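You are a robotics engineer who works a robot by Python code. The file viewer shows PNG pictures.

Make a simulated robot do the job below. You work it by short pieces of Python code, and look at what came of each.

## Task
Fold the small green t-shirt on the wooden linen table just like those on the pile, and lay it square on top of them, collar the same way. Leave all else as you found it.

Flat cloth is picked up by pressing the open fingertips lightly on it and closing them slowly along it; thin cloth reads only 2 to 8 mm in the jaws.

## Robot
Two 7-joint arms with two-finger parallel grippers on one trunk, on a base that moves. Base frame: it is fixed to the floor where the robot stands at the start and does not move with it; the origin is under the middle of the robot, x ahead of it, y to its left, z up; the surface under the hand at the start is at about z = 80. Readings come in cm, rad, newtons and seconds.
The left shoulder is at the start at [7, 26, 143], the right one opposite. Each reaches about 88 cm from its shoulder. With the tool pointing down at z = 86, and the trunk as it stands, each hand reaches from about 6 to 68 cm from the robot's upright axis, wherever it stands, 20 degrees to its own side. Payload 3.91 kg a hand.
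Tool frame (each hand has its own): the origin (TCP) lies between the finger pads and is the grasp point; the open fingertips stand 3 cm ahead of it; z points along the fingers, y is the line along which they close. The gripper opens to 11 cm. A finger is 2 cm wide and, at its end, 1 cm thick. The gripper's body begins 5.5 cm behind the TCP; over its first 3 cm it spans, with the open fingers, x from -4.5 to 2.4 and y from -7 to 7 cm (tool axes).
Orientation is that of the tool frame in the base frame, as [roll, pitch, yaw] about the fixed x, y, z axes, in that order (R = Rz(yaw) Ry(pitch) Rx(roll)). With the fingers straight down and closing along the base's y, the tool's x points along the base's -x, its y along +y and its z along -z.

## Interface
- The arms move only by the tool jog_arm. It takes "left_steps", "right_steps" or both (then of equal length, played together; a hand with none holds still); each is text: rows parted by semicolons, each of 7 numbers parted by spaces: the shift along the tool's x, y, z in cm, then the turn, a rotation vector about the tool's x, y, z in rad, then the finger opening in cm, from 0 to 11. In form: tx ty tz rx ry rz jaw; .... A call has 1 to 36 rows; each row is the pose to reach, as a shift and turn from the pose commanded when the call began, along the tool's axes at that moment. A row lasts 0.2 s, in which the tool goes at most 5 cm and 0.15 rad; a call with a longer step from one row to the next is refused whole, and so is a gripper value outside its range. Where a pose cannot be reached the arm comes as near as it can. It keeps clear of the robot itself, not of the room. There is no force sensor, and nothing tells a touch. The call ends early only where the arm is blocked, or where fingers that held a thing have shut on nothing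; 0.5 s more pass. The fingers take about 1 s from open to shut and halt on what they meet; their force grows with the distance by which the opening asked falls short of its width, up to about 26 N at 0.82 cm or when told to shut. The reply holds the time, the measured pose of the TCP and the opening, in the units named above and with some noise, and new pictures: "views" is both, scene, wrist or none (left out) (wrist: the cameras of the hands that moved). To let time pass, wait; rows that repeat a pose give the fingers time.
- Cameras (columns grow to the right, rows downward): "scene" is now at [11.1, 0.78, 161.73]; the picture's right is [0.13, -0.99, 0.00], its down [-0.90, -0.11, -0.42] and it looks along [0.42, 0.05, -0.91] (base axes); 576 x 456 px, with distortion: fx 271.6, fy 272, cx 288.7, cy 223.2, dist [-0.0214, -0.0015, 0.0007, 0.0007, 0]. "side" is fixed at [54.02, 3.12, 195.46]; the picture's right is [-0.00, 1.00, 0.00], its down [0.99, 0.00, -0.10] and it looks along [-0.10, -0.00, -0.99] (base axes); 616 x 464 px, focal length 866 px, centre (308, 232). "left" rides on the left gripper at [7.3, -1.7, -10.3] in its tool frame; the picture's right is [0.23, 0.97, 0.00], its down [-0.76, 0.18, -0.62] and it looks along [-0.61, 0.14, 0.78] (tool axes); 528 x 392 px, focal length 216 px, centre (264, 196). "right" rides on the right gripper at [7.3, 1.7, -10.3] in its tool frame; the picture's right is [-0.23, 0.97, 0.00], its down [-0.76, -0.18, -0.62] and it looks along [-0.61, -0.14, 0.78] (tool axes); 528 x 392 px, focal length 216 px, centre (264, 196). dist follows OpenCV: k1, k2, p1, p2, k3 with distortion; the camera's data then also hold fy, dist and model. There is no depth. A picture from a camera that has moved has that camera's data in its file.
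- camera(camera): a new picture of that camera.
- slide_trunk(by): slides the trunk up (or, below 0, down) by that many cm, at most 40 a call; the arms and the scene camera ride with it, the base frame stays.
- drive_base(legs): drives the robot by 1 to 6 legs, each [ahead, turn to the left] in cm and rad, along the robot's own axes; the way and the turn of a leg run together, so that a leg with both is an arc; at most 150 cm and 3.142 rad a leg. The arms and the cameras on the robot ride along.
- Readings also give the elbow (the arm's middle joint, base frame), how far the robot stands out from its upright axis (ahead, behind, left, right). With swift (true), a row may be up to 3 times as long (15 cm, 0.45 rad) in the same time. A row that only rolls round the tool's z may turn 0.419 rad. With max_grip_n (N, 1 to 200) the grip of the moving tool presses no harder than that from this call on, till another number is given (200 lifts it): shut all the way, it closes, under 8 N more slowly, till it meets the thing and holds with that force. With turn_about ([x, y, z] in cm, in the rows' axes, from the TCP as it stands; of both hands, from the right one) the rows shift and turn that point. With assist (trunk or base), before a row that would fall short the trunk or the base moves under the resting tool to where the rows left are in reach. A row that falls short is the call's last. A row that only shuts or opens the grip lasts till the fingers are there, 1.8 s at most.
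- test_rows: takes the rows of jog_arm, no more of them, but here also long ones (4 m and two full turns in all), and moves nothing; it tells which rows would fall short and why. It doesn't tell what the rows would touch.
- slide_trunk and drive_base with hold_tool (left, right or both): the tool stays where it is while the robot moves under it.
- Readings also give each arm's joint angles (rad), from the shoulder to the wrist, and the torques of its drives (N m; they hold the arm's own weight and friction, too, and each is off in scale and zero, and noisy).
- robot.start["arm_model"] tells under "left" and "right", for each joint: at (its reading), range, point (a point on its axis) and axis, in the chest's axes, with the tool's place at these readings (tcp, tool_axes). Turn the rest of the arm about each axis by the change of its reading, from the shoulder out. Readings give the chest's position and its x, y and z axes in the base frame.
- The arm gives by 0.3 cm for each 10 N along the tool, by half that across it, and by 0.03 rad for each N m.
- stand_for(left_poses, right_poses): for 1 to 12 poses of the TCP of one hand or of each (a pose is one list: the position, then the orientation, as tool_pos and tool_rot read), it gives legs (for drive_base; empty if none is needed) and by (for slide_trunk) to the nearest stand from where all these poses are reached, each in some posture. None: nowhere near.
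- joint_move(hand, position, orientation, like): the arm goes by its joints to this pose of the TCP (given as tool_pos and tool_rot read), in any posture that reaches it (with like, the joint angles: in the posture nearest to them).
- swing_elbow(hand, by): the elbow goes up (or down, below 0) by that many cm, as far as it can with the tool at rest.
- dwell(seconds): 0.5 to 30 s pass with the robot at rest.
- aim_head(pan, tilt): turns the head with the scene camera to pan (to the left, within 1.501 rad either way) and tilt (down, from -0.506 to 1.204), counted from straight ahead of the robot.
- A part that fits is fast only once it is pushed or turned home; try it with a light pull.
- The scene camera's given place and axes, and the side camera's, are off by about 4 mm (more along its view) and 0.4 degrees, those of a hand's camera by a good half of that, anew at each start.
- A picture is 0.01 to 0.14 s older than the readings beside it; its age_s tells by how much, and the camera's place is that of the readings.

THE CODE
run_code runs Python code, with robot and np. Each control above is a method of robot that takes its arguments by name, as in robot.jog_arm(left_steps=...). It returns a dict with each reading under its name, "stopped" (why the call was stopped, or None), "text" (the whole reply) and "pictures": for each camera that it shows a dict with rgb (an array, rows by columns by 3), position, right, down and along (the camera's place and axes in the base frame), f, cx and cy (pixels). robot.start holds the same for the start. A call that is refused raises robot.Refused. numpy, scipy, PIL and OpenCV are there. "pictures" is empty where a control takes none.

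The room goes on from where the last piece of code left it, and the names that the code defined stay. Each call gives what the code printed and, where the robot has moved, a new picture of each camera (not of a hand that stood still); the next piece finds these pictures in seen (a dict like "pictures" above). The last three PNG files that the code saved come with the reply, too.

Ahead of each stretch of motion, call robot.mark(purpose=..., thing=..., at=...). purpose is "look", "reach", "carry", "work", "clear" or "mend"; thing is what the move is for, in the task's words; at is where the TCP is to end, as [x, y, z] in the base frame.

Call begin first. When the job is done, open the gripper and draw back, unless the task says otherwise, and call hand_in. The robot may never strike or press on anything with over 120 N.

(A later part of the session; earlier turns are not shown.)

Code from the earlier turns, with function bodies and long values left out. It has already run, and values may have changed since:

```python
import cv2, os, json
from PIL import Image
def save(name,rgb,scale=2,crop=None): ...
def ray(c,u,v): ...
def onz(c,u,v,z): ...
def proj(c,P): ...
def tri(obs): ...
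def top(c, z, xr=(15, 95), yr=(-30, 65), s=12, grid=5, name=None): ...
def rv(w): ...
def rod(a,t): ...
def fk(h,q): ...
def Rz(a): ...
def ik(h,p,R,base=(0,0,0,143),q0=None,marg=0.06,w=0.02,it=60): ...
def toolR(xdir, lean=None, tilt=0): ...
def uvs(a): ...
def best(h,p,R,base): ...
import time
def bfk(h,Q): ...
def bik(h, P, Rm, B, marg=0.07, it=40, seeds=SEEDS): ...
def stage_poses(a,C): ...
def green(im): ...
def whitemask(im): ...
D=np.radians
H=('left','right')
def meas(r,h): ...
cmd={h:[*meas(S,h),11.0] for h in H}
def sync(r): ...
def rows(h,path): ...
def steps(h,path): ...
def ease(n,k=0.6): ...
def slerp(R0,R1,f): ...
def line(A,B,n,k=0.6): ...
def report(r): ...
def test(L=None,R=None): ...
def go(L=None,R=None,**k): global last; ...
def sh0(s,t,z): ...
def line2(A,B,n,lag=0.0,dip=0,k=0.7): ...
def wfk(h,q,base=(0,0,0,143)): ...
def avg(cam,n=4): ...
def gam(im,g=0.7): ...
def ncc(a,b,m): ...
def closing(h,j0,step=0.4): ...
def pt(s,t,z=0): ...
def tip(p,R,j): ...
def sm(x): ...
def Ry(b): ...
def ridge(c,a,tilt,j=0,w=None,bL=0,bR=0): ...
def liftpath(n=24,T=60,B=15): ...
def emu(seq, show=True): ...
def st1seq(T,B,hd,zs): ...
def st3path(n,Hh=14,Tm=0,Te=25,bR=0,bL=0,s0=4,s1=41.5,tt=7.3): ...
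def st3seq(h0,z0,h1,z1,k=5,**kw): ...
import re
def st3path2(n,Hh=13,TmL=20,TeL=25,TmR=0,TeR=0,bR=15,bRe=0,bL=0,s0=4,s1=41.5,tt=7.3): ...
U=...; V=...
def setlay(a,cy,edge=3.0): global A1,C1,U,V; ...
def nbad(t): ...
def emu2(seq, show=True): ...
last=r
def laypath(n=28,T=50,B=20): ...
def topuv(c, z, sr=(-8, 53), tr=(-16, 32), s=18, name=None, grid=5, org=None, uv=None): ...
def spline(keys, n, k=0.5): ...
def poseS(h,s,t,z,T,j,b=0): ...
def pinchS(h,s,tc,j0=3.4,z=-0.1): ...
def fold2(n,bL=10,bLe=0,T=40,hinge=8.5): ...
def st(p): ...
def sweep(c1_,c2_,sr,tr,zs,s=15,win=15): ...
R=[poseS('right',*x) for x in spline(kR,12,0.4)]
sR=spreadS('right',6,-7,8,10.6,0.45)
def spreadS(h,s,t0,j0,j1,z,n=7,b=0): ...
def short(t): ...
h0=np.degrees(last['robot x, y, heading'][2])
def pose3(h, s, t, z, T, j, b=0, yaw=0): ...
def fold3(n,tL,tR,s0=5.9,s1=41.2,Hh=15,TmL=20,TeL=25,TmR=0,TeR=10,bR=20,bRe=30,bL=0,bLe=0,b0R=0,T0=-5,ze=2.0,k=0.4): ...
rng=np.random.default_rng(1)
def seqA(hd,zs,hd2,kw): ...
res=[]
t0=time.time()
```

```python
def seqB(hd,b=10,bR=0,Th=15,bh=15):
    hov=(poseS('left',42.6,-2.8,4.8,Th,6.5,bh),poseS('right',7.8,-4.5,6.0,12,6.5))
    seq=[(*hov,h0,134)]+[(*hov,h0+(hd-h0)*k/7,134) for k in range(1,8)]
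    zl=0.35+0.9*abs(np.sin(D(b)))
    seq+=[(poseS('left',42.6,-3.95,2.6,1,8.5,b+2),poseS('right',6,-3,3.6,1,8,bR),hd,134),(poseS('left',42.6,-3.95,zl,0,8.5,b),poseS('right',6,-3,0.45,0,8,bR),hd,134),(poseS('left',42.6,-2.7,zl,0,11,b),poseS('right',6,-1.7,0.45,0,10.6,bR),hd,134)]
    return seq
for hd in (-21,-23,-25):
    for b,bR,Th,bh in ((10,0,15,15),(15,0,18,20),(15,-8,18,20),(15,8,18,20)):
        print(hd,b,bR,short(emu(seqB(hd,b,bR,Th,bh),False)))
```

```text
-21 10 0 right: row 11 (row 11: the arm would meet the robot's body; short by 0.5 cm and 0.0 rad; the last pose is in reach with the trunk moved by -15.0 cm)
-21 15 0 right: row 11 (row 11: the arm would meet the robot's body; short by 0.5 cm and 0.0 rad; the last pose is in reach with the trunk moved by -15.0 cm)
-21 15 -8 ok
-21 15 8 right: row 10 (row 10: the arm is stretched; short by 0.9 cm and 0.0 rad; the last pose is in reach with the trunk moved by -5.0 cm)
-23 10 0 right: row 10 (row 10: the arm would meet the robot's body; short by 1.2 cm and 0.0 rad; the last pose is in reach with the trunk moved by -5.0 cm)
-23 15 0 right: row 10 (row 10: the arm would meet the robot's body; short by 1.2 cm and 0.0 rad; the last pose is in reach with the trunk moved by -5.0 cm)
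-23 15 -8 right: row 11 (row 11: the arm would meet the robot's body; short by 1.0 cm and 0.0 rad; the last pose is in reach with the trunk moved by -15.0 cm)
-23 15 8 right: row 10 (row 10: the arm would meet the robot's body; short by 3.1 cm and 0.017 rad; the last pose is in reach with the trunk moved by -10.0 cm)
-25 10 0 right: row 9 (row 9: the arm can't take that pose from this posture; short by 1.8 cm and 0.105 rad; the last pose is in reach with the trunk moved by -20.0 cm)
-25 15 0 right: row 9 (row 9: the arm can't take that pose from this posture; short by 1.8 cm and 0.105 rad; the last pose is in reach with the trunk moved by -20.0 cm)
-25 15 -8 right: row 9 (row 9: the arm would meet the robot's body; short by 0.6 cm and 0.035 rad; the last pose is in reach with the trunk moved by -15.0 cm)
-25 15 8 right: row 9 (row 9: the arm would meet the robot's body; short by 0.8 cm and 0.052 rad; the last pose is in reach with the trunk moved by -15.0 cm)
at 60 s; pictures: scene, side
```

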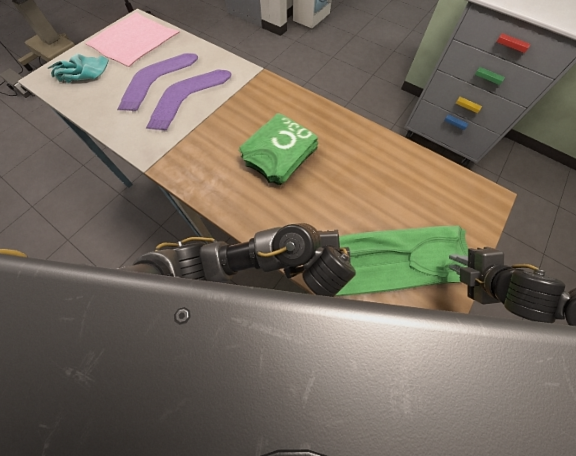

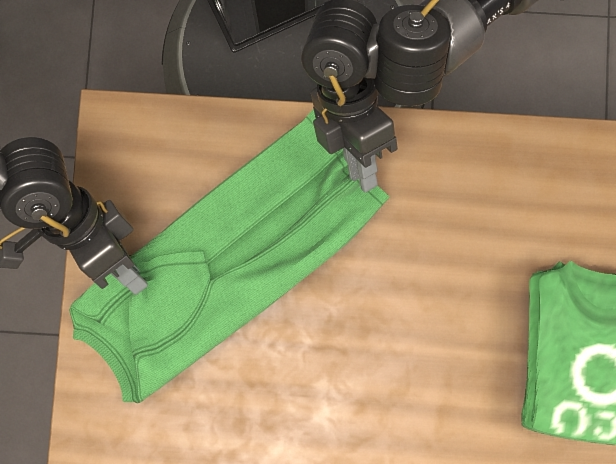

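```python
robot.mark(purpose='mend',thing='small green t-shirt',at=pt(42.6,-3.95,3.5).round(1).tolist())
r=robot.drive_base(legs=[[0,float(-D(28))]],hold_tool='both'); last=r; report(r); sync(r)
b=10;zl=0.33+0.9*abs(np.sin(D(b)))
kL=[[0,42.6,-0.3,6.5,33,1.5,12],[0.5,42.6,-2.8,4.6,12,6.5,15],[0.8,42.6,-3.95,2.6,1,8.5,b],[1,42.6,-3.95,zl,0,8.5,b]]
kR=[[0,12.2,-7.8,7,33,1.5,0],[0.5,7.8,-4.5,6.3,12,6.5,0],[0.8,6,-3,3.6,1,8,0],[1,6,-3,0.42,0,8,0]]
L=[poseS('left',*x) for x in spline(kL,12,0.4)];R=[poseS('right',*x) for x in spline(kR,12,0.4)]
sL=spreadS('left',42.6,-8.2,8.5,11,zl,b=b);sR=spreadS('right',6,-7,8,10.6,0.42)
t=test(L+sL,R+sR)
if 'every row' in t['text']:
    r=go(L,R,views='wrist')
    Image.fromarray(np.hstack([cv2.resize(r['pictures'][h]['rgb'][40:260,100:420],None,fx=2.3,fy=2.3,interpolation=cv2.INTER_CUBIC) for h in H])).save('pinch.png')
```

```text
stopped: None t 64.8 chest [0.03, -0.01, 133.92] base [0.13, 0.15, -0.053]
left [34.87  9.24 88.94] off [ 0.05 -0.12 -0.02] rot off 0.007 gap 1.5 q [ 0.18  0.29 -0.97  2.13 -0.83 -1.95  0.83] tau [ 4.95 -1.52  3.51  8.4   0.36 -0.36  0.36] elb [17.0, 33.6, 97.9]
right [ 47.86 -19.8   89.53] off [-0.13 -0.08  0.01] rot off 0.012 gap 1.5 q [ 0.64  0.71 -1.06  1.91 -0.87 -0.73 -0.17] tau [16.99  5.19  8.01  3.84  1.19 -0.01 -0.15] elb [24.0, -50.0, 110.5]
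[array([0.78, 0.08]), array([1.4 , 0.08])]
every row is in reach
stopped: None t 67.7 chest [-0.05, 0.0, 133.89] base [0.13, 0.15, -0.053]
left [33.24  8.02 83.56] off [-0.03  0.    0.12] rot off 0.003 gap 8.47 q [-0.21 -0.09 -0.28  2.03 -0.35 -1.71 -0.28] tau [ 0.51 -5.54  0.95  7.33  0.16 -0.02  0.32] elb [3.0, 21.5, 96.5]
right [ 56.85 -20.63  83.54] off [-0.02  0.02  0.12] rot off 0.006 gap 8.03 q [ 1.13  0.24 -1.54  0.94 -1.24 -0.29 -0.08] tau [23.56  0.54  6.18  1.3  -0.19 -0.04 -0.09] elb [39.3, -34.1, 118.0]
at 68 s; pictures: scene, right, left, side, pinch.png
```

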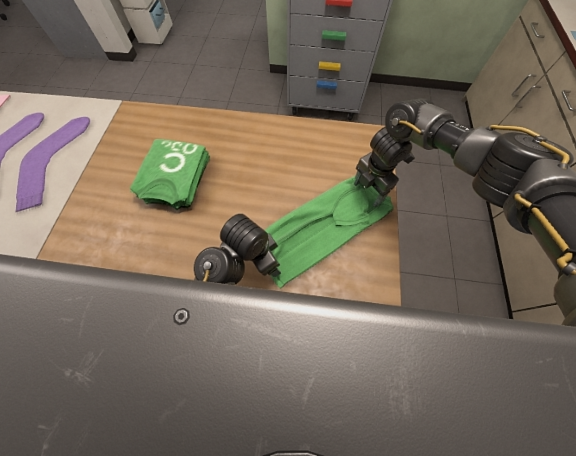

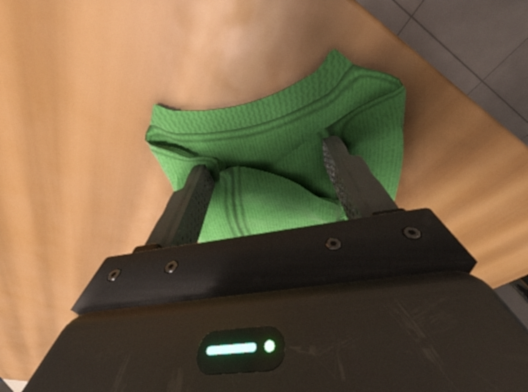

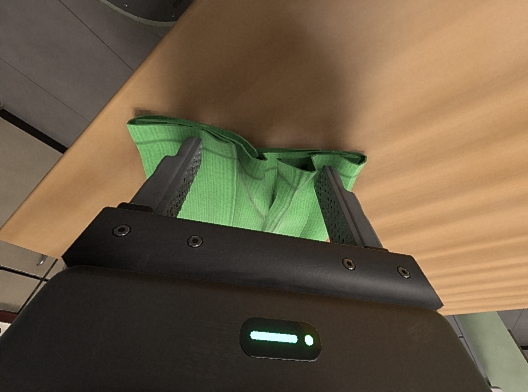

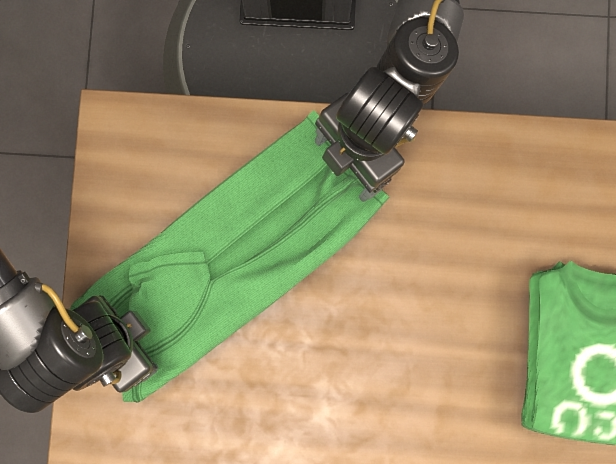

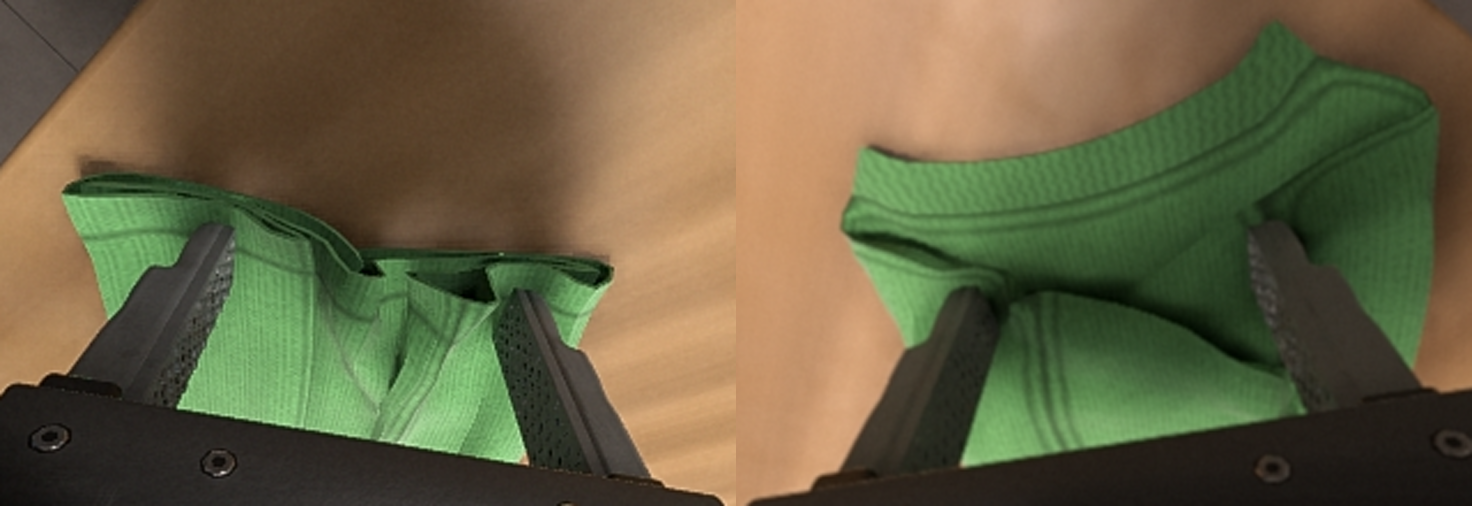

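```python
r=go(sL,sR,views='wrist')
Image.fromarray(np.hstack([cv2.resize(r['pictures'][h]['rgb'][40:260,100:420],None,fx=2.3,fy=2.3,interpolation=cv2.INTER_CUBIC) for h in H])).save('pinch.png')
Pa={k:avg(k) for k in ('scene','side')}
Image.fromarray(np.vstack([topuv(Pa['side'],80.8,sr=(-5,50),tr=(-16,10),s=20),np.hstack([topuv(r['pictures']['right'],80.8,sr=(-5,22.5),tr=(-16,10),s=20),topuv(r['pictures']['left'],80.8,sr=(22.5,50),tr=(-16,10),s=20)])])).save('uv.png')
```

```text
stopped: None t 69.7 chest [-0.09, -0.03, 133.88] base [0.12, 0.15, -0.053]
left [34.16  8.72 83.58] off [-0.1  -0.07  0.14] rot off 0.002 gap 10.95 q [-0.2  -0.11 -0.24  2.02 -0.34 -1.72 -0.32] tau [ 2.06 -5.12  1.07  7.04  0.26  0.1   0.37] elb [3.5, 21.0, 96.5]
right [ 57.82 -19.91  83.48] off [-0.08 -0.06  0.06] rot off 0.003 gap 10.54 q [ 1.14  0.19 -1.55  0.84 -1.23 -0.26 -0.12] tau [25.16 -0.59  5.36  0.65  0.34 -0.08 -0.18] elb [39.8, -32.2, 118.2]
at 70 s; pictures: scene, right, left, side, pinch.png, uv.png
```

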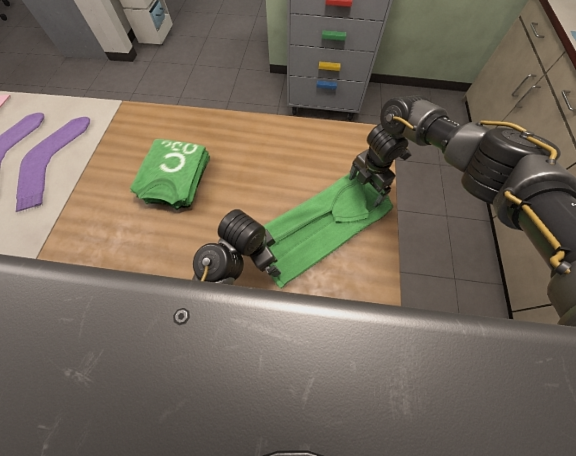

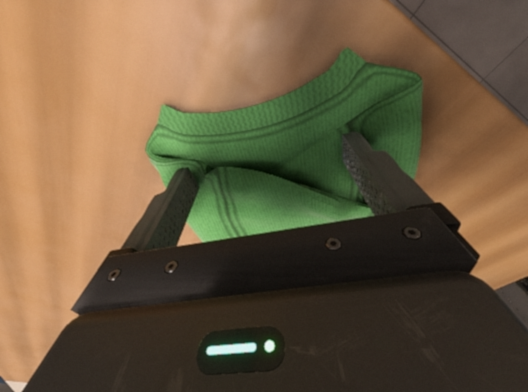

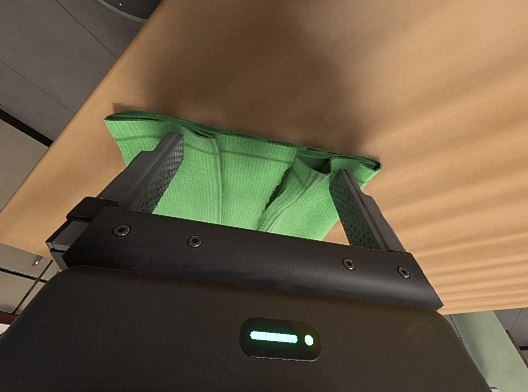

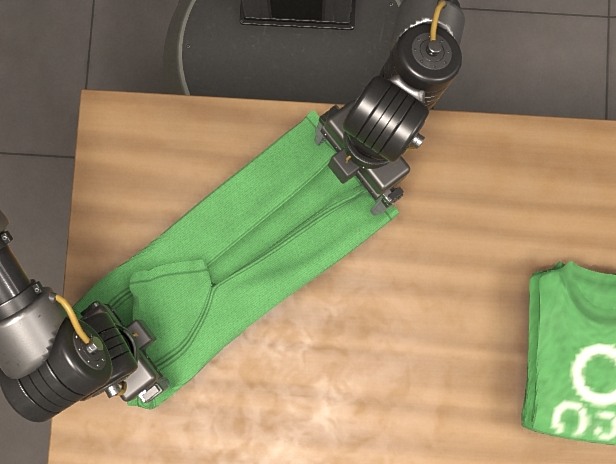

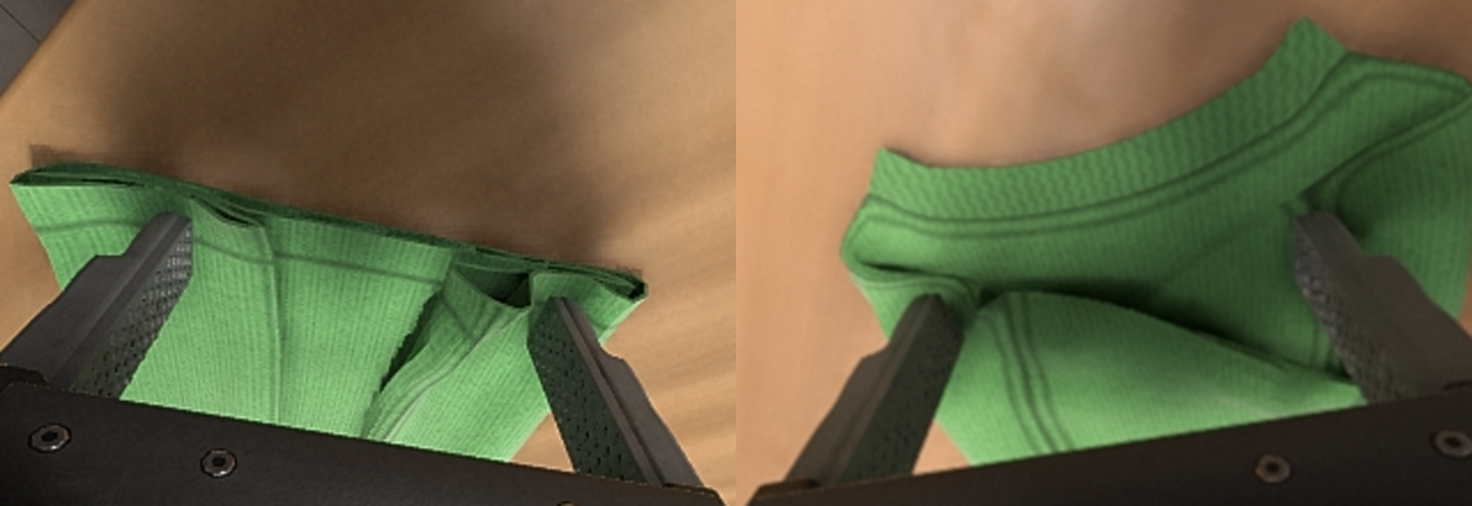

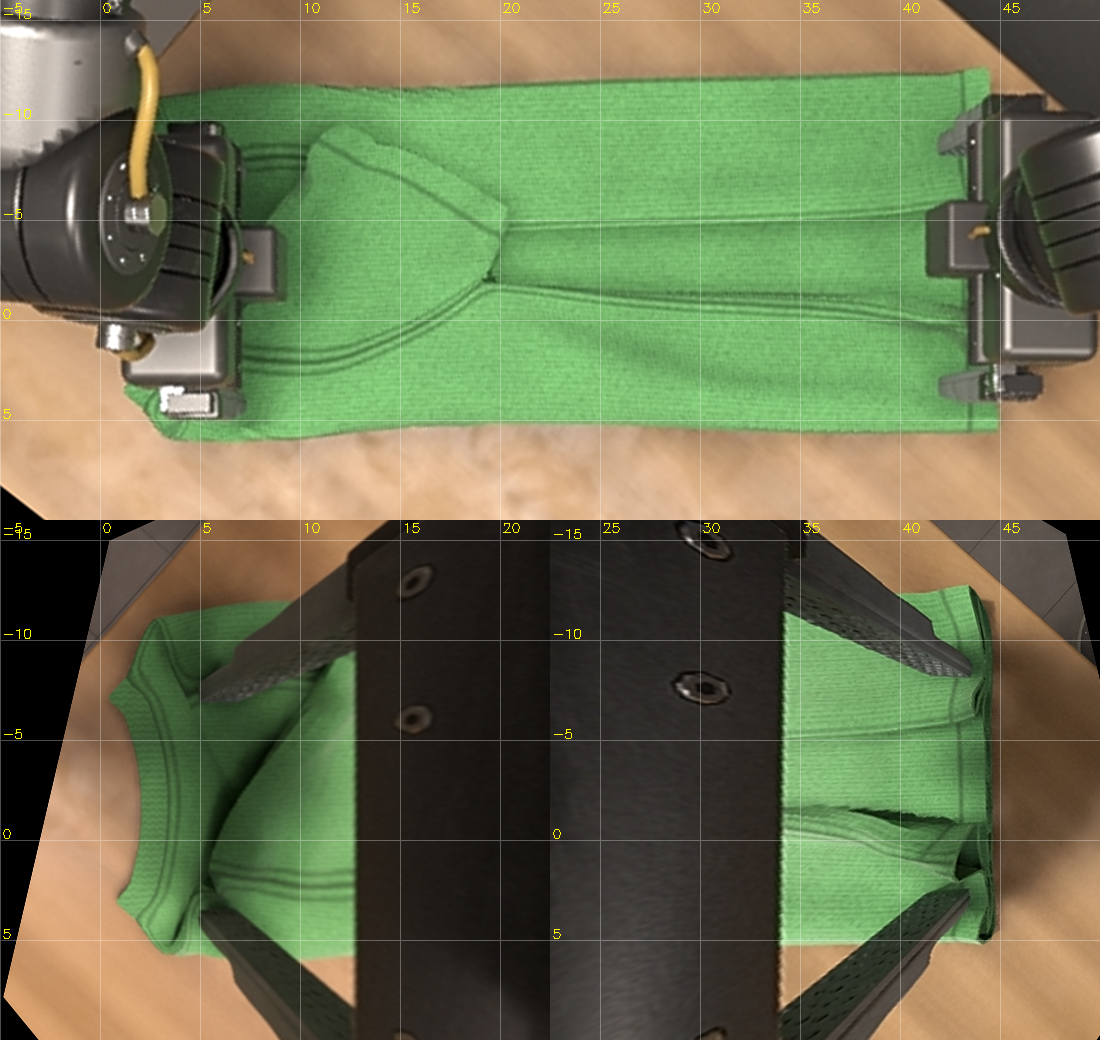

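```python
h0=np.degrees(last['robot x, y, heading'][2])
tL3,tR3=4.1,-9.3
def up3(n=12):
    kL=[[0,42.6,-2.7,zl,0,11,10,90],[0.25,42.4,-2.7,3.2,0,11,11,90],[0.6,38,-1.5,6.5,12,7,12,75],[1,33,0,7.5,20,4,10,60]]
    kR=[[0,6,-1.7,0.42,0,10.6,0,90],[0.25,6,-1.7,3.2,0,10.6,0,90],[0.6,5.4,-5,5.5,0,7,4,60],[1,4.5,-8,5.5,0,4,8,25]]
    return [pose3('left',*x) for x in spline(kL,n,0.3)],[pose3('right',*x) for x in spline(kR,n,0.3)]
def ride(P,dh):
    o=np.array([*last['robot x, y, heading'][:2],0]);Q=Rz(D(dh));return (o+Q@(P[0]-o),Q@P[1],P[2])
def seqC(hd,zs,kw,T0=-6):
    L,R=up3(5); seq=[(l,r,h0,134) for l,r in zip(L,R)]
    seq+=[(L[-1],R[-1],h0+(hd-h0)*k/3,134) for k in (1,2,3)]
    eL=pose3('left',3.4,tL3,3,T0,3.3);eR=pose3('right',3.1,tR3,3,T0,3.3,kw.get('b0R',0))
    seq+=[(l,r,hd,134) for l,r in zip(line(L[-1],eL,6),line(R[-1],eR,6))]
    seq+=[(pose3('left',3.4,tL3,0.1,T0,3.3),pose3('right',3.1,tR3,0.2,T0,3.3,kw.get('b0R',0)),hd,zs)]
    L,R=fold3(16,tL3,tR3,s0=4.8,s1=42.4,T0=T0,**kw)
    return seq+[(l,r,hd,zs) for l,r in zip(L,R)]
res=[];t0=time.time()
while time.time()-t0<80:
    zs=int(rng.choice([131,132,133,134]));hd=int(rng.choice([-23,-25,-27,-29]))
    kw=dict(Hh=15,TmL=int(rng.choice([15,25])),TeL=int(rng.choice([20,35])),TmR=int(rng.choice([10,20])),TeR=int(rng.choice([0,15,30])),bR=int(rng.choice([10,20])),bRe=int(rng.choice([10,20,30])),b0R=int(rng.choice([0,8])),bL=int(rng.choice([0,8])))
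    t=emu(seqC(hd,zs,kw),False); res.append((nbad(t),hd,zs,kw,short(t)))
res.sort(key=lambda x:x[0]);print(len(res))
for x in res[:24]: print(x)
```

```text
152
(0, -29, 133, {'Hh': 15, 'TmL': 25, 'TeL': 20, 'TmR': 20, 'TeR': 0, 'bR': 10, 'bRe': 20, 'b0R': 8, 'bL': 0}, 'ok')
(0, -29, 132, {'Hh': 15, 'TmL': 25, 'TeL': 20, 'TmR': 10, 'TeR': 0, 'bR': 20, 'bRe': 20, 'b0R': 8, 'bL': 0}, 'ok')
(2, -25, 134, {'Hh': 15, 'TmL': 15, 'TeL': 20, 'TmR': 10, 'TeR': 0, 'bR': 20, 'bRe': 20, 'b0R': 8, 'bL': 0}, 'left: row 14 (row 14: the arm is stretched; short by 0.5 cm and 0.017 rad[post])')
(2, -25, 133, {'Hh': 15, 'TmL': 15, 'TeL': 35, 'TmR': 20, 'TeR': 0, 'bR': 10, 'bRe': 20, 'b0R': 8, 'bL': 0}, 'left: row 14 (row 14: the arm is stretched; short by 0.5 cm and 0.017 rad[post])')
(2, -23, 131, {'Hh': 15, 'TmL': 25, 'TeL': 20, 'TmR': 10, 'TeR': 0, 'bR': 10, 'bRe': 20, 'b0R': 8, 'bL': 0}, 'left: row 14 (row 14: the arm is stretched; short by 1.2 cm and 0.052 rad[post])')
(2, -23, 131, {'Hh': 15, 'TmL': 25, 'TeL': 20, 'TmR': 10, 'TeR': 0, 'bR': 10, 'bRe': 30, 'b0R': 0, 'bL': 0}, 'left: row 14 (row 14: the arm is stretched; short by 1.2 cm and 0.052 rad[post])')
(2, -29, 134, {'Hh': 15, 'TmL': 15, 'TeL': 20, 'TmR': 10, 'TeR': 0, 'bR': 10, 'bRe': 30, 'b0R': 8, 'bL': 0}, "left: row 30 (row 30: the arm would meet the robot's body; short by 1.9 cm and 0.017 rad[post])")
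(3, -25, 133, {'Hh': 15, 'TmL': 15, 'TeL': 20, 'TmR': 10, 'TeR': 0, 'bR': 10, 'bRe': 30, 'b0R': 0, 'bL': 0}, 'left: row 14 (row 14: the arm is stretched; short by 0.5 cm and 0.017 rad[post]) | right: row 15 (row 15: joint 3 at its end ; short by 1.8 cm and 0.0 rad; the last pose is in reach with the')
(3, -23, 134, {'Hh': 15, 'TmL': 25, 'TeL': 35, 'TmR': 10, 'TeR': 0, 'bR': 20, 'bRe': 30, 'b0R': 0, 'bL': 8}, 'left: row 14 (row 14: the arm is stretched; short by 1.2 cm and 0.052 rad[post]) | right: row 15 (row 15: joint 3 at its end ; short by 0.5 cm and 0.0 rad[post])')
(3, -23, 132, {'Hh': 15, 'TmL': 25, 'TeL': 20, 'TmR': 20, 'TeR': 0, 'bR': 20, 'bRe': 30, 'b0R': 0, 'bL': 8}, 'left: row 14 (row 14: the arm is stretched; short by 1.2 cm and 0.052 rad[post])')
(3, -25, 134, {'Hh': 15, 'TmL': 25, 'TeL': 20, 'TmR': 10, 'TeR': 0, 'bR': 20, 'bRe': 10, 'b0R': 8, 'bL': 8}, "left: row 14 (row 14: the arm is stretched; short by 0.5 cm and 0.017 rad[post]) | right: row 31 (row 31: the arm would meet the robot's body; short by 2.1 cm and 0.052 rad; the last pose is")
(3, -25, 132, {'Hh': 15, 'TmL': 25, 'TeL': 20, 'TmR': 20, 'TeR': 0, 'bR': 20, 'bRe': 20, 'b0R': 0, 'bL': 8}, 'left: row 14 (row 14: the arm is stretched; short by 0.5 cm and 0.017 rad[post]) | right: row 15 (row 15: joint 3 at its end ; short by 0.8 cm and 0.0 rad; the last pose is in reach with the')
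(4, -29, 131, {'Hh': 15, 'TmL': 25, 'TeL': 20, 'TmR': 20, 'TeR': 0, 'bR': 20, 'bRe': 30, 'b0R': 0, 'bL': 0}, 'right: row 12 (row 12: joint 2 at its end ; short by 0.4 cm and 0.052 rad; the last pose is in reach with the trunk moved by 5.0 cm)')
(4, -23, 133, {'Hh': 15, 'TmL': 25, 'TeL': 20, 'TmR': 10, 'TeR': 0, 'bR': 20, 'bRe': 20, 'b0R': 8, 'bL': 0}, 'left: row 14 (row 14: the arm is stretched; short by 1.2 cm and 0.052 rad[post])')
(5, -27, 131, {'Hh': 15, 'TmL': 25, 'TeL': 20, 'TmR': 10, 'TeR': 15, 'bR': 20, 'bRe': 10, 'b0R': 8, 'bL': 0}, 'right: row 27 (row 27: joint 2 at its end ; short by 2.3 cm and 0.035 rad; no clear posture reaches the last pose from here)')
(5, -27, 133, {'Hh': 15, 'TmL': 15, 'TeL': 20, 'TmR': 20, 'TeR': 0, 'bR': 20, 'bRe': 20, 'b0R': 0, 'bL': 0}, 'left: row 15 (row 15: the arm is stretched; short by 0.9 cm and 0.0 rad[post]) | right: row 13 (row 13: joint 2 at its end ; short by 0.4 cm and 0.035 rad; the last pose is in reach with the')
(5, -25, 133, {'Hh': 15, 'TmL': 25, 'TeL': 20, 'TmR': 10, 'TeR': 0, 'bR': 10, 'bRe': 30, 'b0R': 8, 'bL': 8}, 'left: row 14 (row 14: the arm is stretched; short by 0.5 cm and 0.017 rad[post])')
(5, -29, 131, {'Hh': 15, 'TmL': 25, 'TeL': 20, 'TmR': 20, 'TeR': 0, 'bR': 10, 'bRe': 10, 'b0R': 8, 'bL': 0}, 'right: row 27 (row 27: joint 2 at its end ; short by 1.2 cm and 0.017 rad; the last pose is in reach with the trunk moved by -45.0 cm)')
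(5, -27, 131, {'Hh': 15, 'TmL': 25, 'TeL': 20, 'TmR': 10, 'TeR': 0, 'bR': 20, 'bRe': 10, 'b0R': 8, 'bL': 8}, "left: row 23 (row 23: the arm would meet the robot's body; short by 2.4 cm and 0.035 rad[post]) | right: row 30 (row 30: the arm would meet the robot's body; short by 1.2 cm and 0.035 rad; t")
(6, -23, 134, {'Hh': 15, 'TmL': 15, 'TeL': 35, 'TmR': 10, 'TeR': 15, 'bR': 10, 'bRe': 20, 'b0R': 8, 'bL': 0}, "left: row 14 (row 14: the arm is stretched; short by 1.2 cm and 0.052 rad[post]) | right: row 28 (row 28: the arm would meet the robot's body; short by 2.5 cm and 0.017 rad; the last pose is")
(6, -27, 134, {'Hh': 15, 'TmL': 15, 'TeL': 35, 'TmR': 10, 'TeR': 0, 'bR': 10, 'bRe': 20, 'b0R': 8, 'bL': 0}, 'left: row 15 (row 15: the arm is stretched; short by 1.9 cm and 0.0 rad[post])')
(6, -25, 132, {'Hh': 15, 'TmL': 25, 'TeL': 20, 'TmR': 10, 'TeR': 15, 'bR': 20, 'bRe': 30, 'b0R': 0, 'bL': 8}, 'left: row 14 (row 14: the arm is stretched; short by 0.5 cm and 0.017 rad[post]) | right: row 15 (row 15: joint 3 at its end ; short by 0.8 cm and 0.0 rad; the last pose is in reach with the')
(7, -25, 131, {'Hh': 15, 'TmL': 25, 'TeL': 20, 'TmR': 10, 'TeR': 15, 'bR': 20, 'bRe': 20, 'b0R': 0, 'bL': 0}, 'left: row 14 (row 14: the arm is stretched; short by 0.5 cm and 0.017 rad[post]) | right: row 27 (row 27: joint 2 at its end ; short by 0.7 cm and 0.0 rad; the last pose is in reach with the')
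(7, -23, 134, {'Hh': 15, 'TmL': 25, 'TeL': 35, 'TmR': 10, 'TeR': 15, 'bR': 10, 'bRe': 30, 'b0R': 0, 'bL': 8}, 'left: row 14 (row 14: the arm is stretched; short by 1.2 cm and 0.052 rad[post]) | right: row 15 (row 15: joint 3 at its end ; short by 0.5 cm and 0.0 rad[post])')
at 70 s; pictures: scene, side
```

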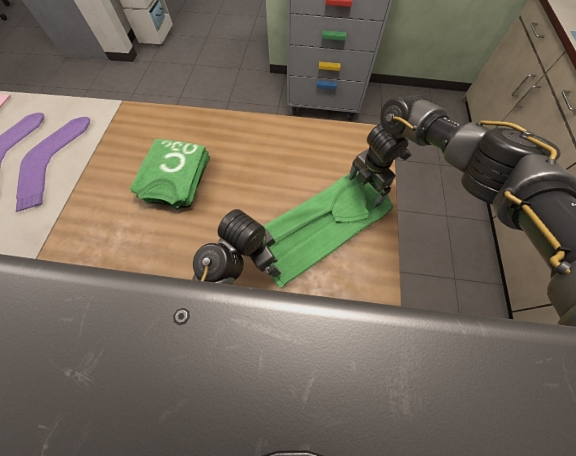

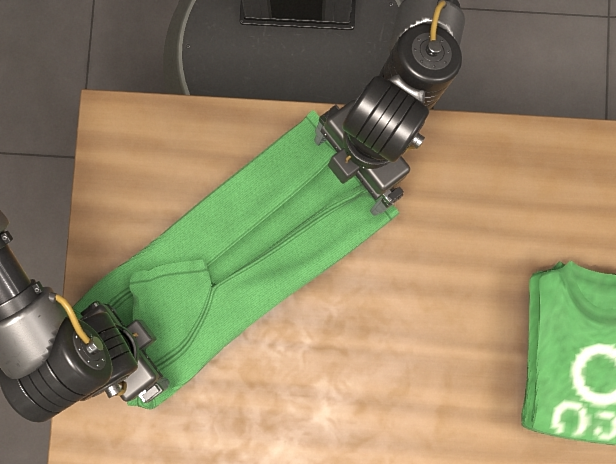

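```python
L,R=up3(13); t=test(L,R)
if 'every row' in t['text']:
    robot.mark(purpose='reach',thing='small green t-shirt',at=pt(3.4,tL3,3.2).round(1).tolist())
    r=go(L,R,views='none')
    if not r['stopped']:
        r=robot.drive_base(legs=[[0,float(D(-28.3-h0))]],hold_tool='both'); last=r; report(r); sync(r)
        Pb={k:avg(k) for k in ('left','right','scene','side')}
        Image.fromarray(np.vstack([topuv(Pb['side'],80.6,sr=(-5,50),tr=(-16,10),s=20),topuv(Pb['scene'],80.6,sr=(-5,50),tr=(-16,10),s=20)])).save('uv.png')
        topuv(Pb['right'],80.4,sr=(-5,22.5),tr=(-16,10),s=30,name='uvr.png')
```

```text
[array([1.48, 0.11]), array([1.27, 0.17])]
every row is in reach
Traceback (most recent call last):
  File "code47", line 5, in <module>
    r=go(L,R,views='none')
  File "code9", line 33, in go
    r=robot.jog_arm(**kw,**k); last=r
Refused: row 6 steps farther than a row can; nothing moved
at 70 s; pictures: scene, side
```

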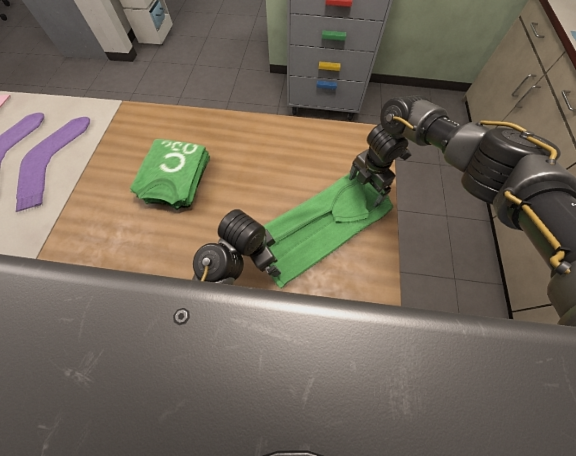

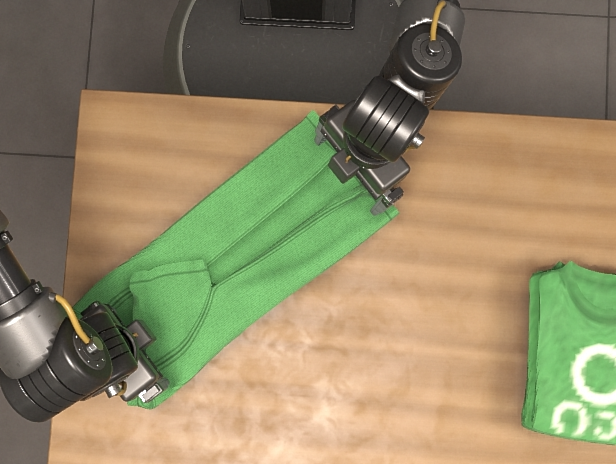

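```python
L,R=up3(16); t=test(L,R)
if 'every row' in t['text']:
    r=go(L,R,views='none')
    if not r['stopped']:
        r=robot.drive_base(legs=[[0,float(D(-28.3-h0))]],hold_tool='both'); last=r; report(r); sync(r)
        Pb={k:avg(k) for k in ('left','right','scene','side')}
        Image.fromarray(np.vstack([topuv(Pb['side'],80.6,sr=(-5,50),tr=(-16,10),s=20),topuv(Pb['scene'],80.6,sr=(-5,50),tr=(-16,10),s=20)])).save('uv.png')
        topuv(Pb['right'],80.4,sr=(-5,22.5),tr=(-16,10),s=30,name='uvr.png')
```

```text
[array([1.23, 0.09]), array([1.06, 0.14])]
every row is in reach
stopped: None t 76.1 chest [0.03, -0.02, 133.93] base [0.13, 0.15, -0.053]
left [41.91  3.74 90.18] off [-0.03 -0.02  0.06] rot off 0.005 gap 4.0 q [ 0.05 -0.14 -0.51  1.98  1.11 -1.75 -1.96] tau [ 5.18 -7.5   1.04  8.06 -0.2  -0.09  0.32] elb [12.6, 18.6, 96.91]
right [ 53.59 -25.38  88.41] off [-0.08 -0.1  -0.06] rot off 0.004 gap 4.02 q [ 1.14  0.54 -1.48  1.4  -1.23 -0.28  1.18] tau [23.01  2.64  8.89  1.76  0.32 -0.06 -0.17] elb [35.8, -44.8, 120.0]
stopped: None t 80.6 chest [0.03, 0.02, 133.92] base [-0.1, 0.06, -0.489]
left [41.91  3.97 90.13] off [-0.03  0.21  0.01] rot off 0.003 gap 4.0 q [-0.19  0.05 -0.25  2.31  1.26 -1.75 -1.91] tau [ 1.76 -0.98  2.03  7.78 -0.17  0.    0.43] elb [15.3, 22.7, 96.2]
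right [ 53.69 -25.08  88.41] off [ 0.02  0.2  -0.06] rot off 0.007 gap 4.02 q [ 1.24 -0.27 -1.7   0.42 -1.18  0.02  0.67] tau [26.05 -2.44  3.81  0.32  0.1  -0.05 -0.07] elb [29.8, -30.6, 122.1]
at 81 s; pictures: scene, right, left, side, uv.png, uvr.png
```

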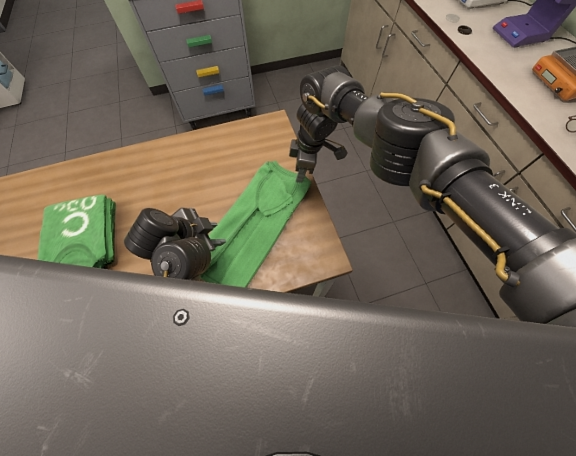

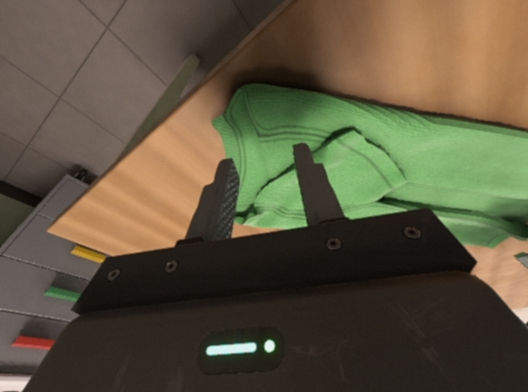

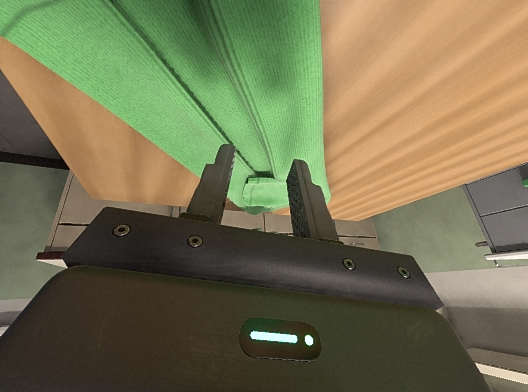

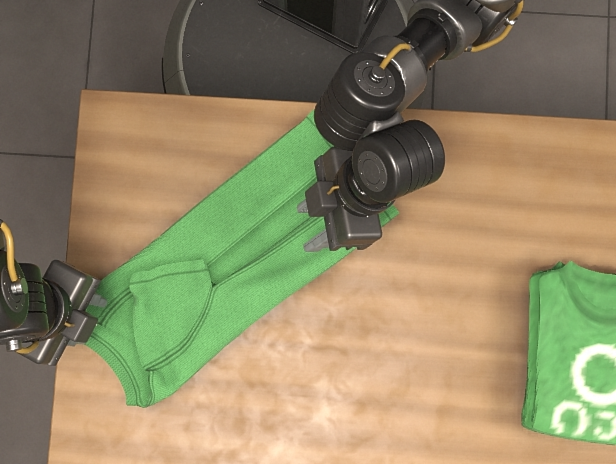

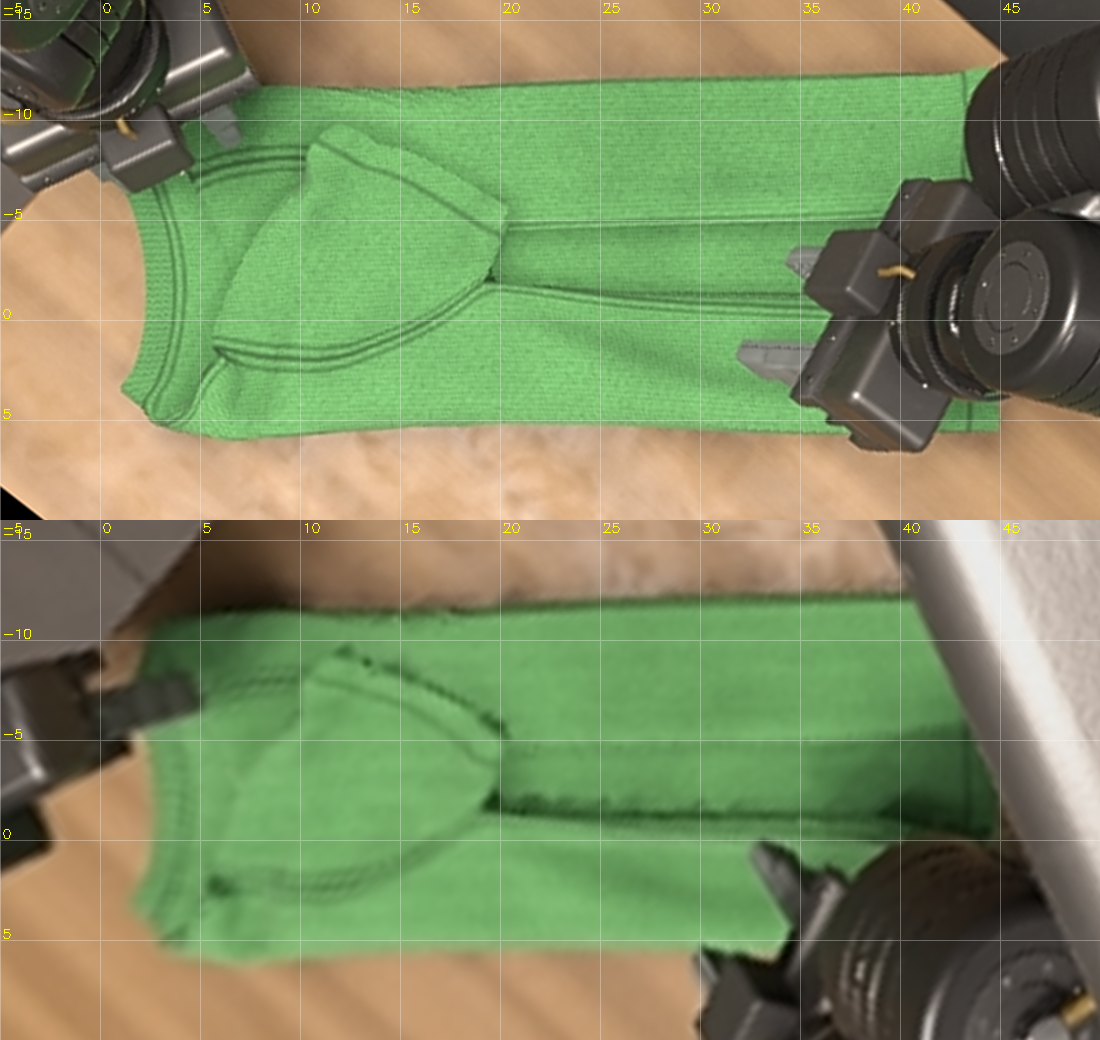

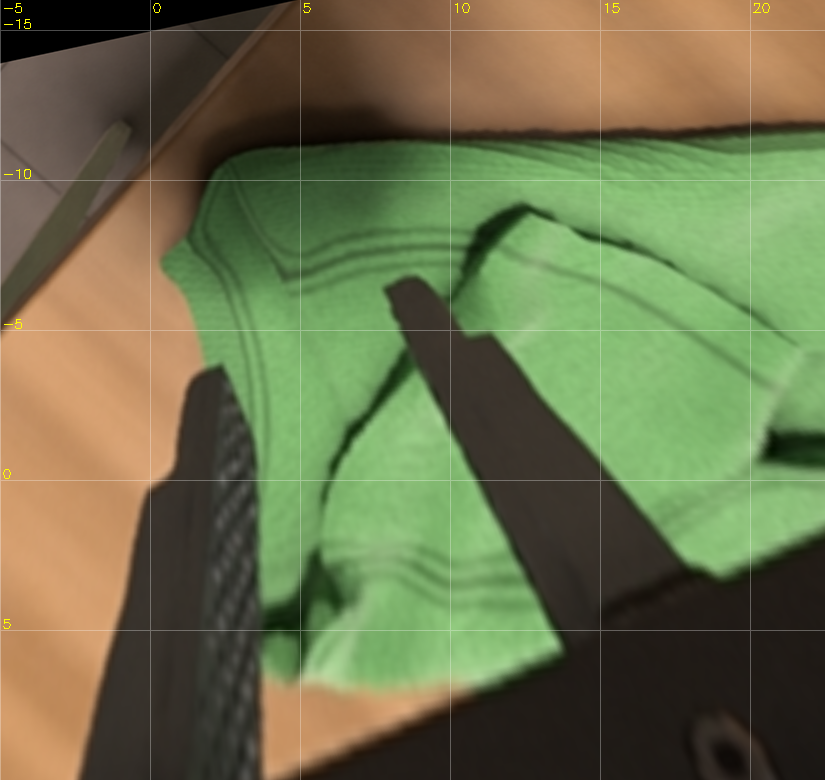

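```python
tL3,tR3=4.0,-9.2
def app3(n=16,b0R=8,bm=5):
    kL=[[0,33,0,7.5,20,4,10,60],[0.45,17,2.2,7.5,14,3.4,bm,25],[0.8,5.2,3.9,4.5,0,3.4,0,2],[0.9,3.8,tL3,2.4,-3,3.4,0,0],[1,3.7,tL3,0.1,-3.5,3.4,0,0]]
    kR=[[0,4.5,-8,5.5,0,4,8,25],[0.6,3.2,tR3,4,-5,3.3,b0R,1],[0.85,3.15,tR3,2.4,-6,3.3,b0R,0],[1,3.15,tR3,0.9*np.sin(D(b0R)),-6,3.3,b0R,0]]
    return [pose3('left',*x) for x in spline(kL,n,0.4)],[pose3('right',*x) for x in spline(kR,n,0.4)]
def fold3(n,Hh=15,TmL=25,TeL=20,TmR=20,TeR=0,bR=10,bRe=20,bL=0,bLe=0,b0R=8,ze=2.0,k=0.4,sL=(3.7,40.6),sR=(3.15,41.2),dt=-0.3):
    L=[];R=[]
    for f in ease(n,k):
        w=(np.sqrt(1+0.09)-np.sqrt((2*f-1)**2+0.09))/(np.sqrt(1.09)-0.3); z=0.4+(Hh-1)*w+(ze-0.4)*f; b=np.sin(np.pi*f)
        L.append(pose3('left',sL[0]+(sL[1]-sL[0])*f,tL3+dt*f,z,-3.5*(1-f)+TeL*f+TmL*b,0,bL*b+bLe*f))
        R.append(pose3('right',sR[0]+(sR[1]-sR[0])*f,tR3+dt*f,z,-6*(1-f)+TeR*f+TmR*b,0,b0R*(1-f)+bR*b+bRe*f))
    return L,R
hd=np.degrees(last['robot x, y, heading'][2])
for b0R in (0,4,8):
    aL,aR=app3(16,b0R); print(b0R,short(emu([(l,r,hd,last['chest position'][2]) for l,r in zip(aL,aR)],False)),steps('left',aL),steps('right',aR))
res=[];t0=time.time()
while time.time()-t0<60:
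    kw=dict(TmL=int(rng.choice([15,25])),TeL=int(rng.choice([20,30,40])),TmR=int(rng.choice([10,20])),TeR=int(rng.choice([0,15,30])),bR=int(rng.choice([10,20])),bRe=int(rng.choice([10,20,30])),b0R=int(rng.choice([4,8])),bL=int(rng.choice([0,8])))
    aL,aR=app3(12,kw['b0R']);L,R=fold3(22,**kw)
    t=emu([(l,r,hd,last['chest position'][2]) for l,r in zip(aL+L,aR+R)],False); res.append((nbad(t),kw,short(t)))
res.sort(key=lambda x:x[0]);print(len(res))
for x in res[:16]: print(x)
```

```text
0 right: row 9 (row 9: joint 2 at its end ; short by 0.4 cm and 0.017 rad; the last pose is in reach with the trunk moved by -15.0 cm) (np.float64(3.109009716520677), 0.11912753026048808) (np.float64(0.8612095285884749), 0.06151340743313331)
4 right: row 14 (row 14: joint 2 at its end ; short by 0.6 cm and 0.0 rad[post]) (np.float64(3.109009716520677), 0.11912753026048808) (np.float64(0.8369558460688751), 0.05941691302599413)
8 ok (np.float64(3.109009716520677), 0.11912753026048808) (np.float64(0.8128599499413269), 0.05899953883816579)
153
(0, {'TmL': 15, 'TeL': 30, 'TmR': 20, 'TeR': 0, 'bR': 20, 'bRe': 30, 'b0R': 8, 'bL': 0}, 'ok')
(0, {'TmL': 15, 'TeL': 30, 'TmR': 20, 'TeR': 0, 'bR': 10, 'bRe': 30, 'b0R': 8, 'bL': 0}, 'ok')
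(0, {'TmL': 15, 'TeL': 20, 'TmR': 10, 'TeR': 0, 'bR': 10, 'bRe': 20, 'b0R': 8, 'bL': 0}, 'ok')
(0, {'TmL': 15, 'TeL': 30, 'TmR': 10, 'TeR': 0, 'bR': 20, 'bRe': 20, 'b0R': 8, 'bL': 0}, 'ok')
(0, {'TmL': 15, 'TeL': 20, 'TmR': 20, 'TeR': 0, 'bR': 20, 'bRe': 30, 'b0R': 8, 'bL': 8}, 'ok')
(0, {'TmL': 15, 'TeL': 20, 'TmR': 10, 'TeR': 15, 'bR': 20, 'bRe': 30, 'b0R': 8, 'bL': 8}, 'ok')
(0, {'TmL': 25, 'TeL': 20, 'TmR': 20, 'TeR': 0, 'bR': 10, 'bRe': 30, 'b0R': 8, 'bL': 0}, 'ok')
(0, {'TmL': 15, 'TeL': 40, 'TmR': 10, 'TeR': 0, 'bR': 20, 'bRe': 30, 'b0R': 8, 'bL': 0}, 'ok')
(0, {'TmL': 15, 'TeL': 20, 'TmR': 10, 'TeR': 0, 'bR': 10, 'bRe': 20, 'b0R': 8, 'bL': 0}, 'ok')
(0, {'TmL': 15, 'TeL': 20, 'TmR': 20, 'TeR': 0, 'bR': 20, 'bRe': 30, 'b0R': 8, 'bL': 0}, 'ok')
(0, {'TmL': 15, 'TeL': 20, 'TmR': 20, 'TeR': 0, 'bR': 20, 'bRe': 20, 'b0R': 8, 'bL': 8}, 'ok')
(0, {'TmL': 15, 'TeL': 30, 'TmR': 10, 'TeR': 0, 'bR': 20, 'bRe': 20, 'b0R': 8, 'bL': 0}, 'ok')
(0, {'TmL': 15, 'TeL': 20, 'TmR': 20, 'TeR': 0, 'bR': 10, 'bRe': 30, 'b0R': 8, 'bL': 8}, 'ok')
(0, {'TmL': 25, 'TeL': 40, 'TmR': 20, 'TeR': 0, 'bR': 10, 'bRe': 20, 'b0R': 8, 'bL': 0}, 'ok')
(0, {'TmL': 15, 'TeL': 30, 'TmR': 20, 'TeR': 0, 'bR': 10, 'bRe': 20, 'b0R': 8, 'bL': 8}, 'ok')
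(0, {'TmL': 25, 'TeL': 20, 'TmR': 20, 'TeR': 0, 'bR': 10, 'bRe': 30, 'b0R': 8, 'bL': 8}, 'ok')
at 81 s; pictures: scene, side
```

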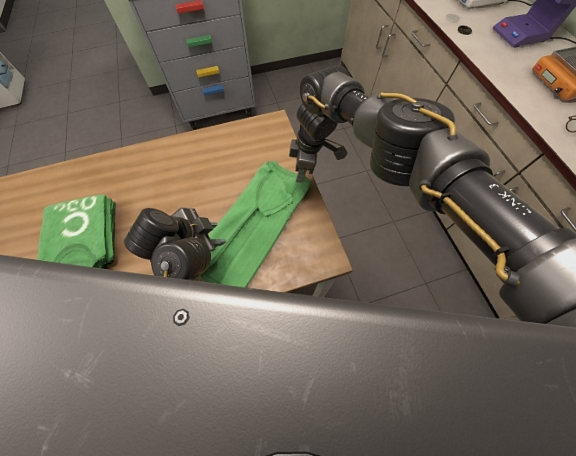

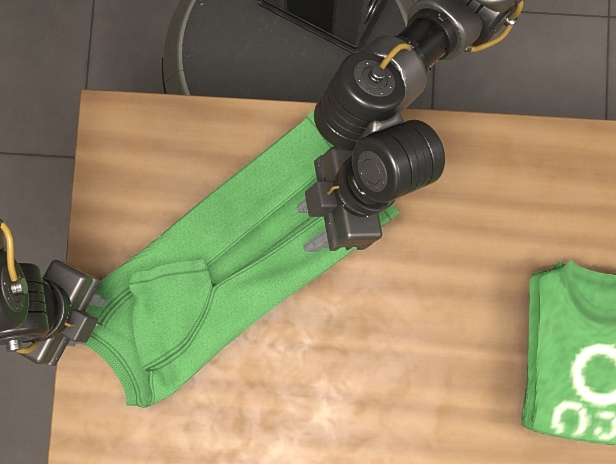

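```python
aL,aR=app3(18,8); t=test(aL,aR)
if 'every row' in t['text']:
    r=go(aL,aR,views='wrist'); pre=r['pictures']
    offs=[meas(r,h)[0][2]-cmd[h][0][2] for h in H]; print(offs)
    ims=[np.hstack([cv2.resize(gam(pre[h]['rgb'][70:240,160:370]),None,fx=3.3,fy=3.3,interpolation=cv2.INTER_CUBIC) for h in H])]
    if all(0.1<o<0.7 for o in offs) and not r['stopped']:
        js=[2.9,2.5,2.1,1.7,1.3,0]
        r=go([(cmd['left'][0],cmd['left'][1],j) for j in js],[(cmd['right'][0],cmd['right'][1],j) for j in js],views='wrist')
        ims.append(np.hstack([cv2.resize(gam(r['pictures'][h]['rgb'][70:240,160:370]),None,fx=3.3,fy=3.3,interpolation=cv2.INTER_CUBIC) for h in H]))
    Image.fromarray(np.vstack(ims)).save('pinch.png')
    Pc={k:avg(k) for k in ('scene','side')}
    Image.fromarray(np.vstack([topuv(Pc['side'],80.6,sr=(-5,50),tr=(-16,10),s=20),topuv(Pc['scene'],80.6,sr=(-5,50),tr=(-16,10),s=20)])).save('uv.png')
```

```text
[array([2.76, 0.11]), array([0.72, 0.05])]
every row is in reach
stopped: None t 84.8 chest [-0.13, 0.08, 133.92] base [-0.1, 0.06, -0.489]
left [ 63.93 -18.29  83.35] off [0.01 0.01 0.26] rot off 0.006 gap 3.39 q [ 0.9  -0.22 -0.09  0.38  0.36 -1.34 -2.12] tau [14.5  -4.48  1.45  6.62  0.06  0.21  0.39] elb [41.7, -2.2, 113.5]
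right [ 53.61 -27.24  83.33] off [ 0.01 -0.03  0.25] rot off 0.010 gap 3.12 q [ 1.2  -0.35 -2.44  0.29 -0.79  0.64  1.49] tau [21.   -3.59  1.3  -2.57 -0.31  0.05 -0.17] elb [28.9, -27.9, 118.9]
[np.float64(0.25559560473439547), np.float64(0.25021437919329514)]
stopped: None t 92.7 chest [-0.12, 0.04, 133.91] base [-0.1, 0.06, -0.489]
left [ 63.93 -18.32  83.39] off [ 0.01 -0.02  0.3 ] rot off 0.004 gap 0.51 q [ 0.9  -0.22 -0.08  0.39  0.37 -1.35 -2.12] tau [14.75 -3.85  1.02  6.23  0.24 -0.02  0.38] elb [41.7, -2.1, 113.4]
right [ 53.61 -27.16  83.4 ] off [0.01 0.05 0.32] rot off 0.003 gap 0.65 q [ 1.2  -0.35 -2.46  0.29 -0.77  0.67  1.51] tau [21.81 -3.04  0.82 -3.07  0.08 -0.18 -0.13] elb [28.9, -27.8, 118.9]
at 94 s; pictures: scene, right, left, side, pinch.png, uv.png
```

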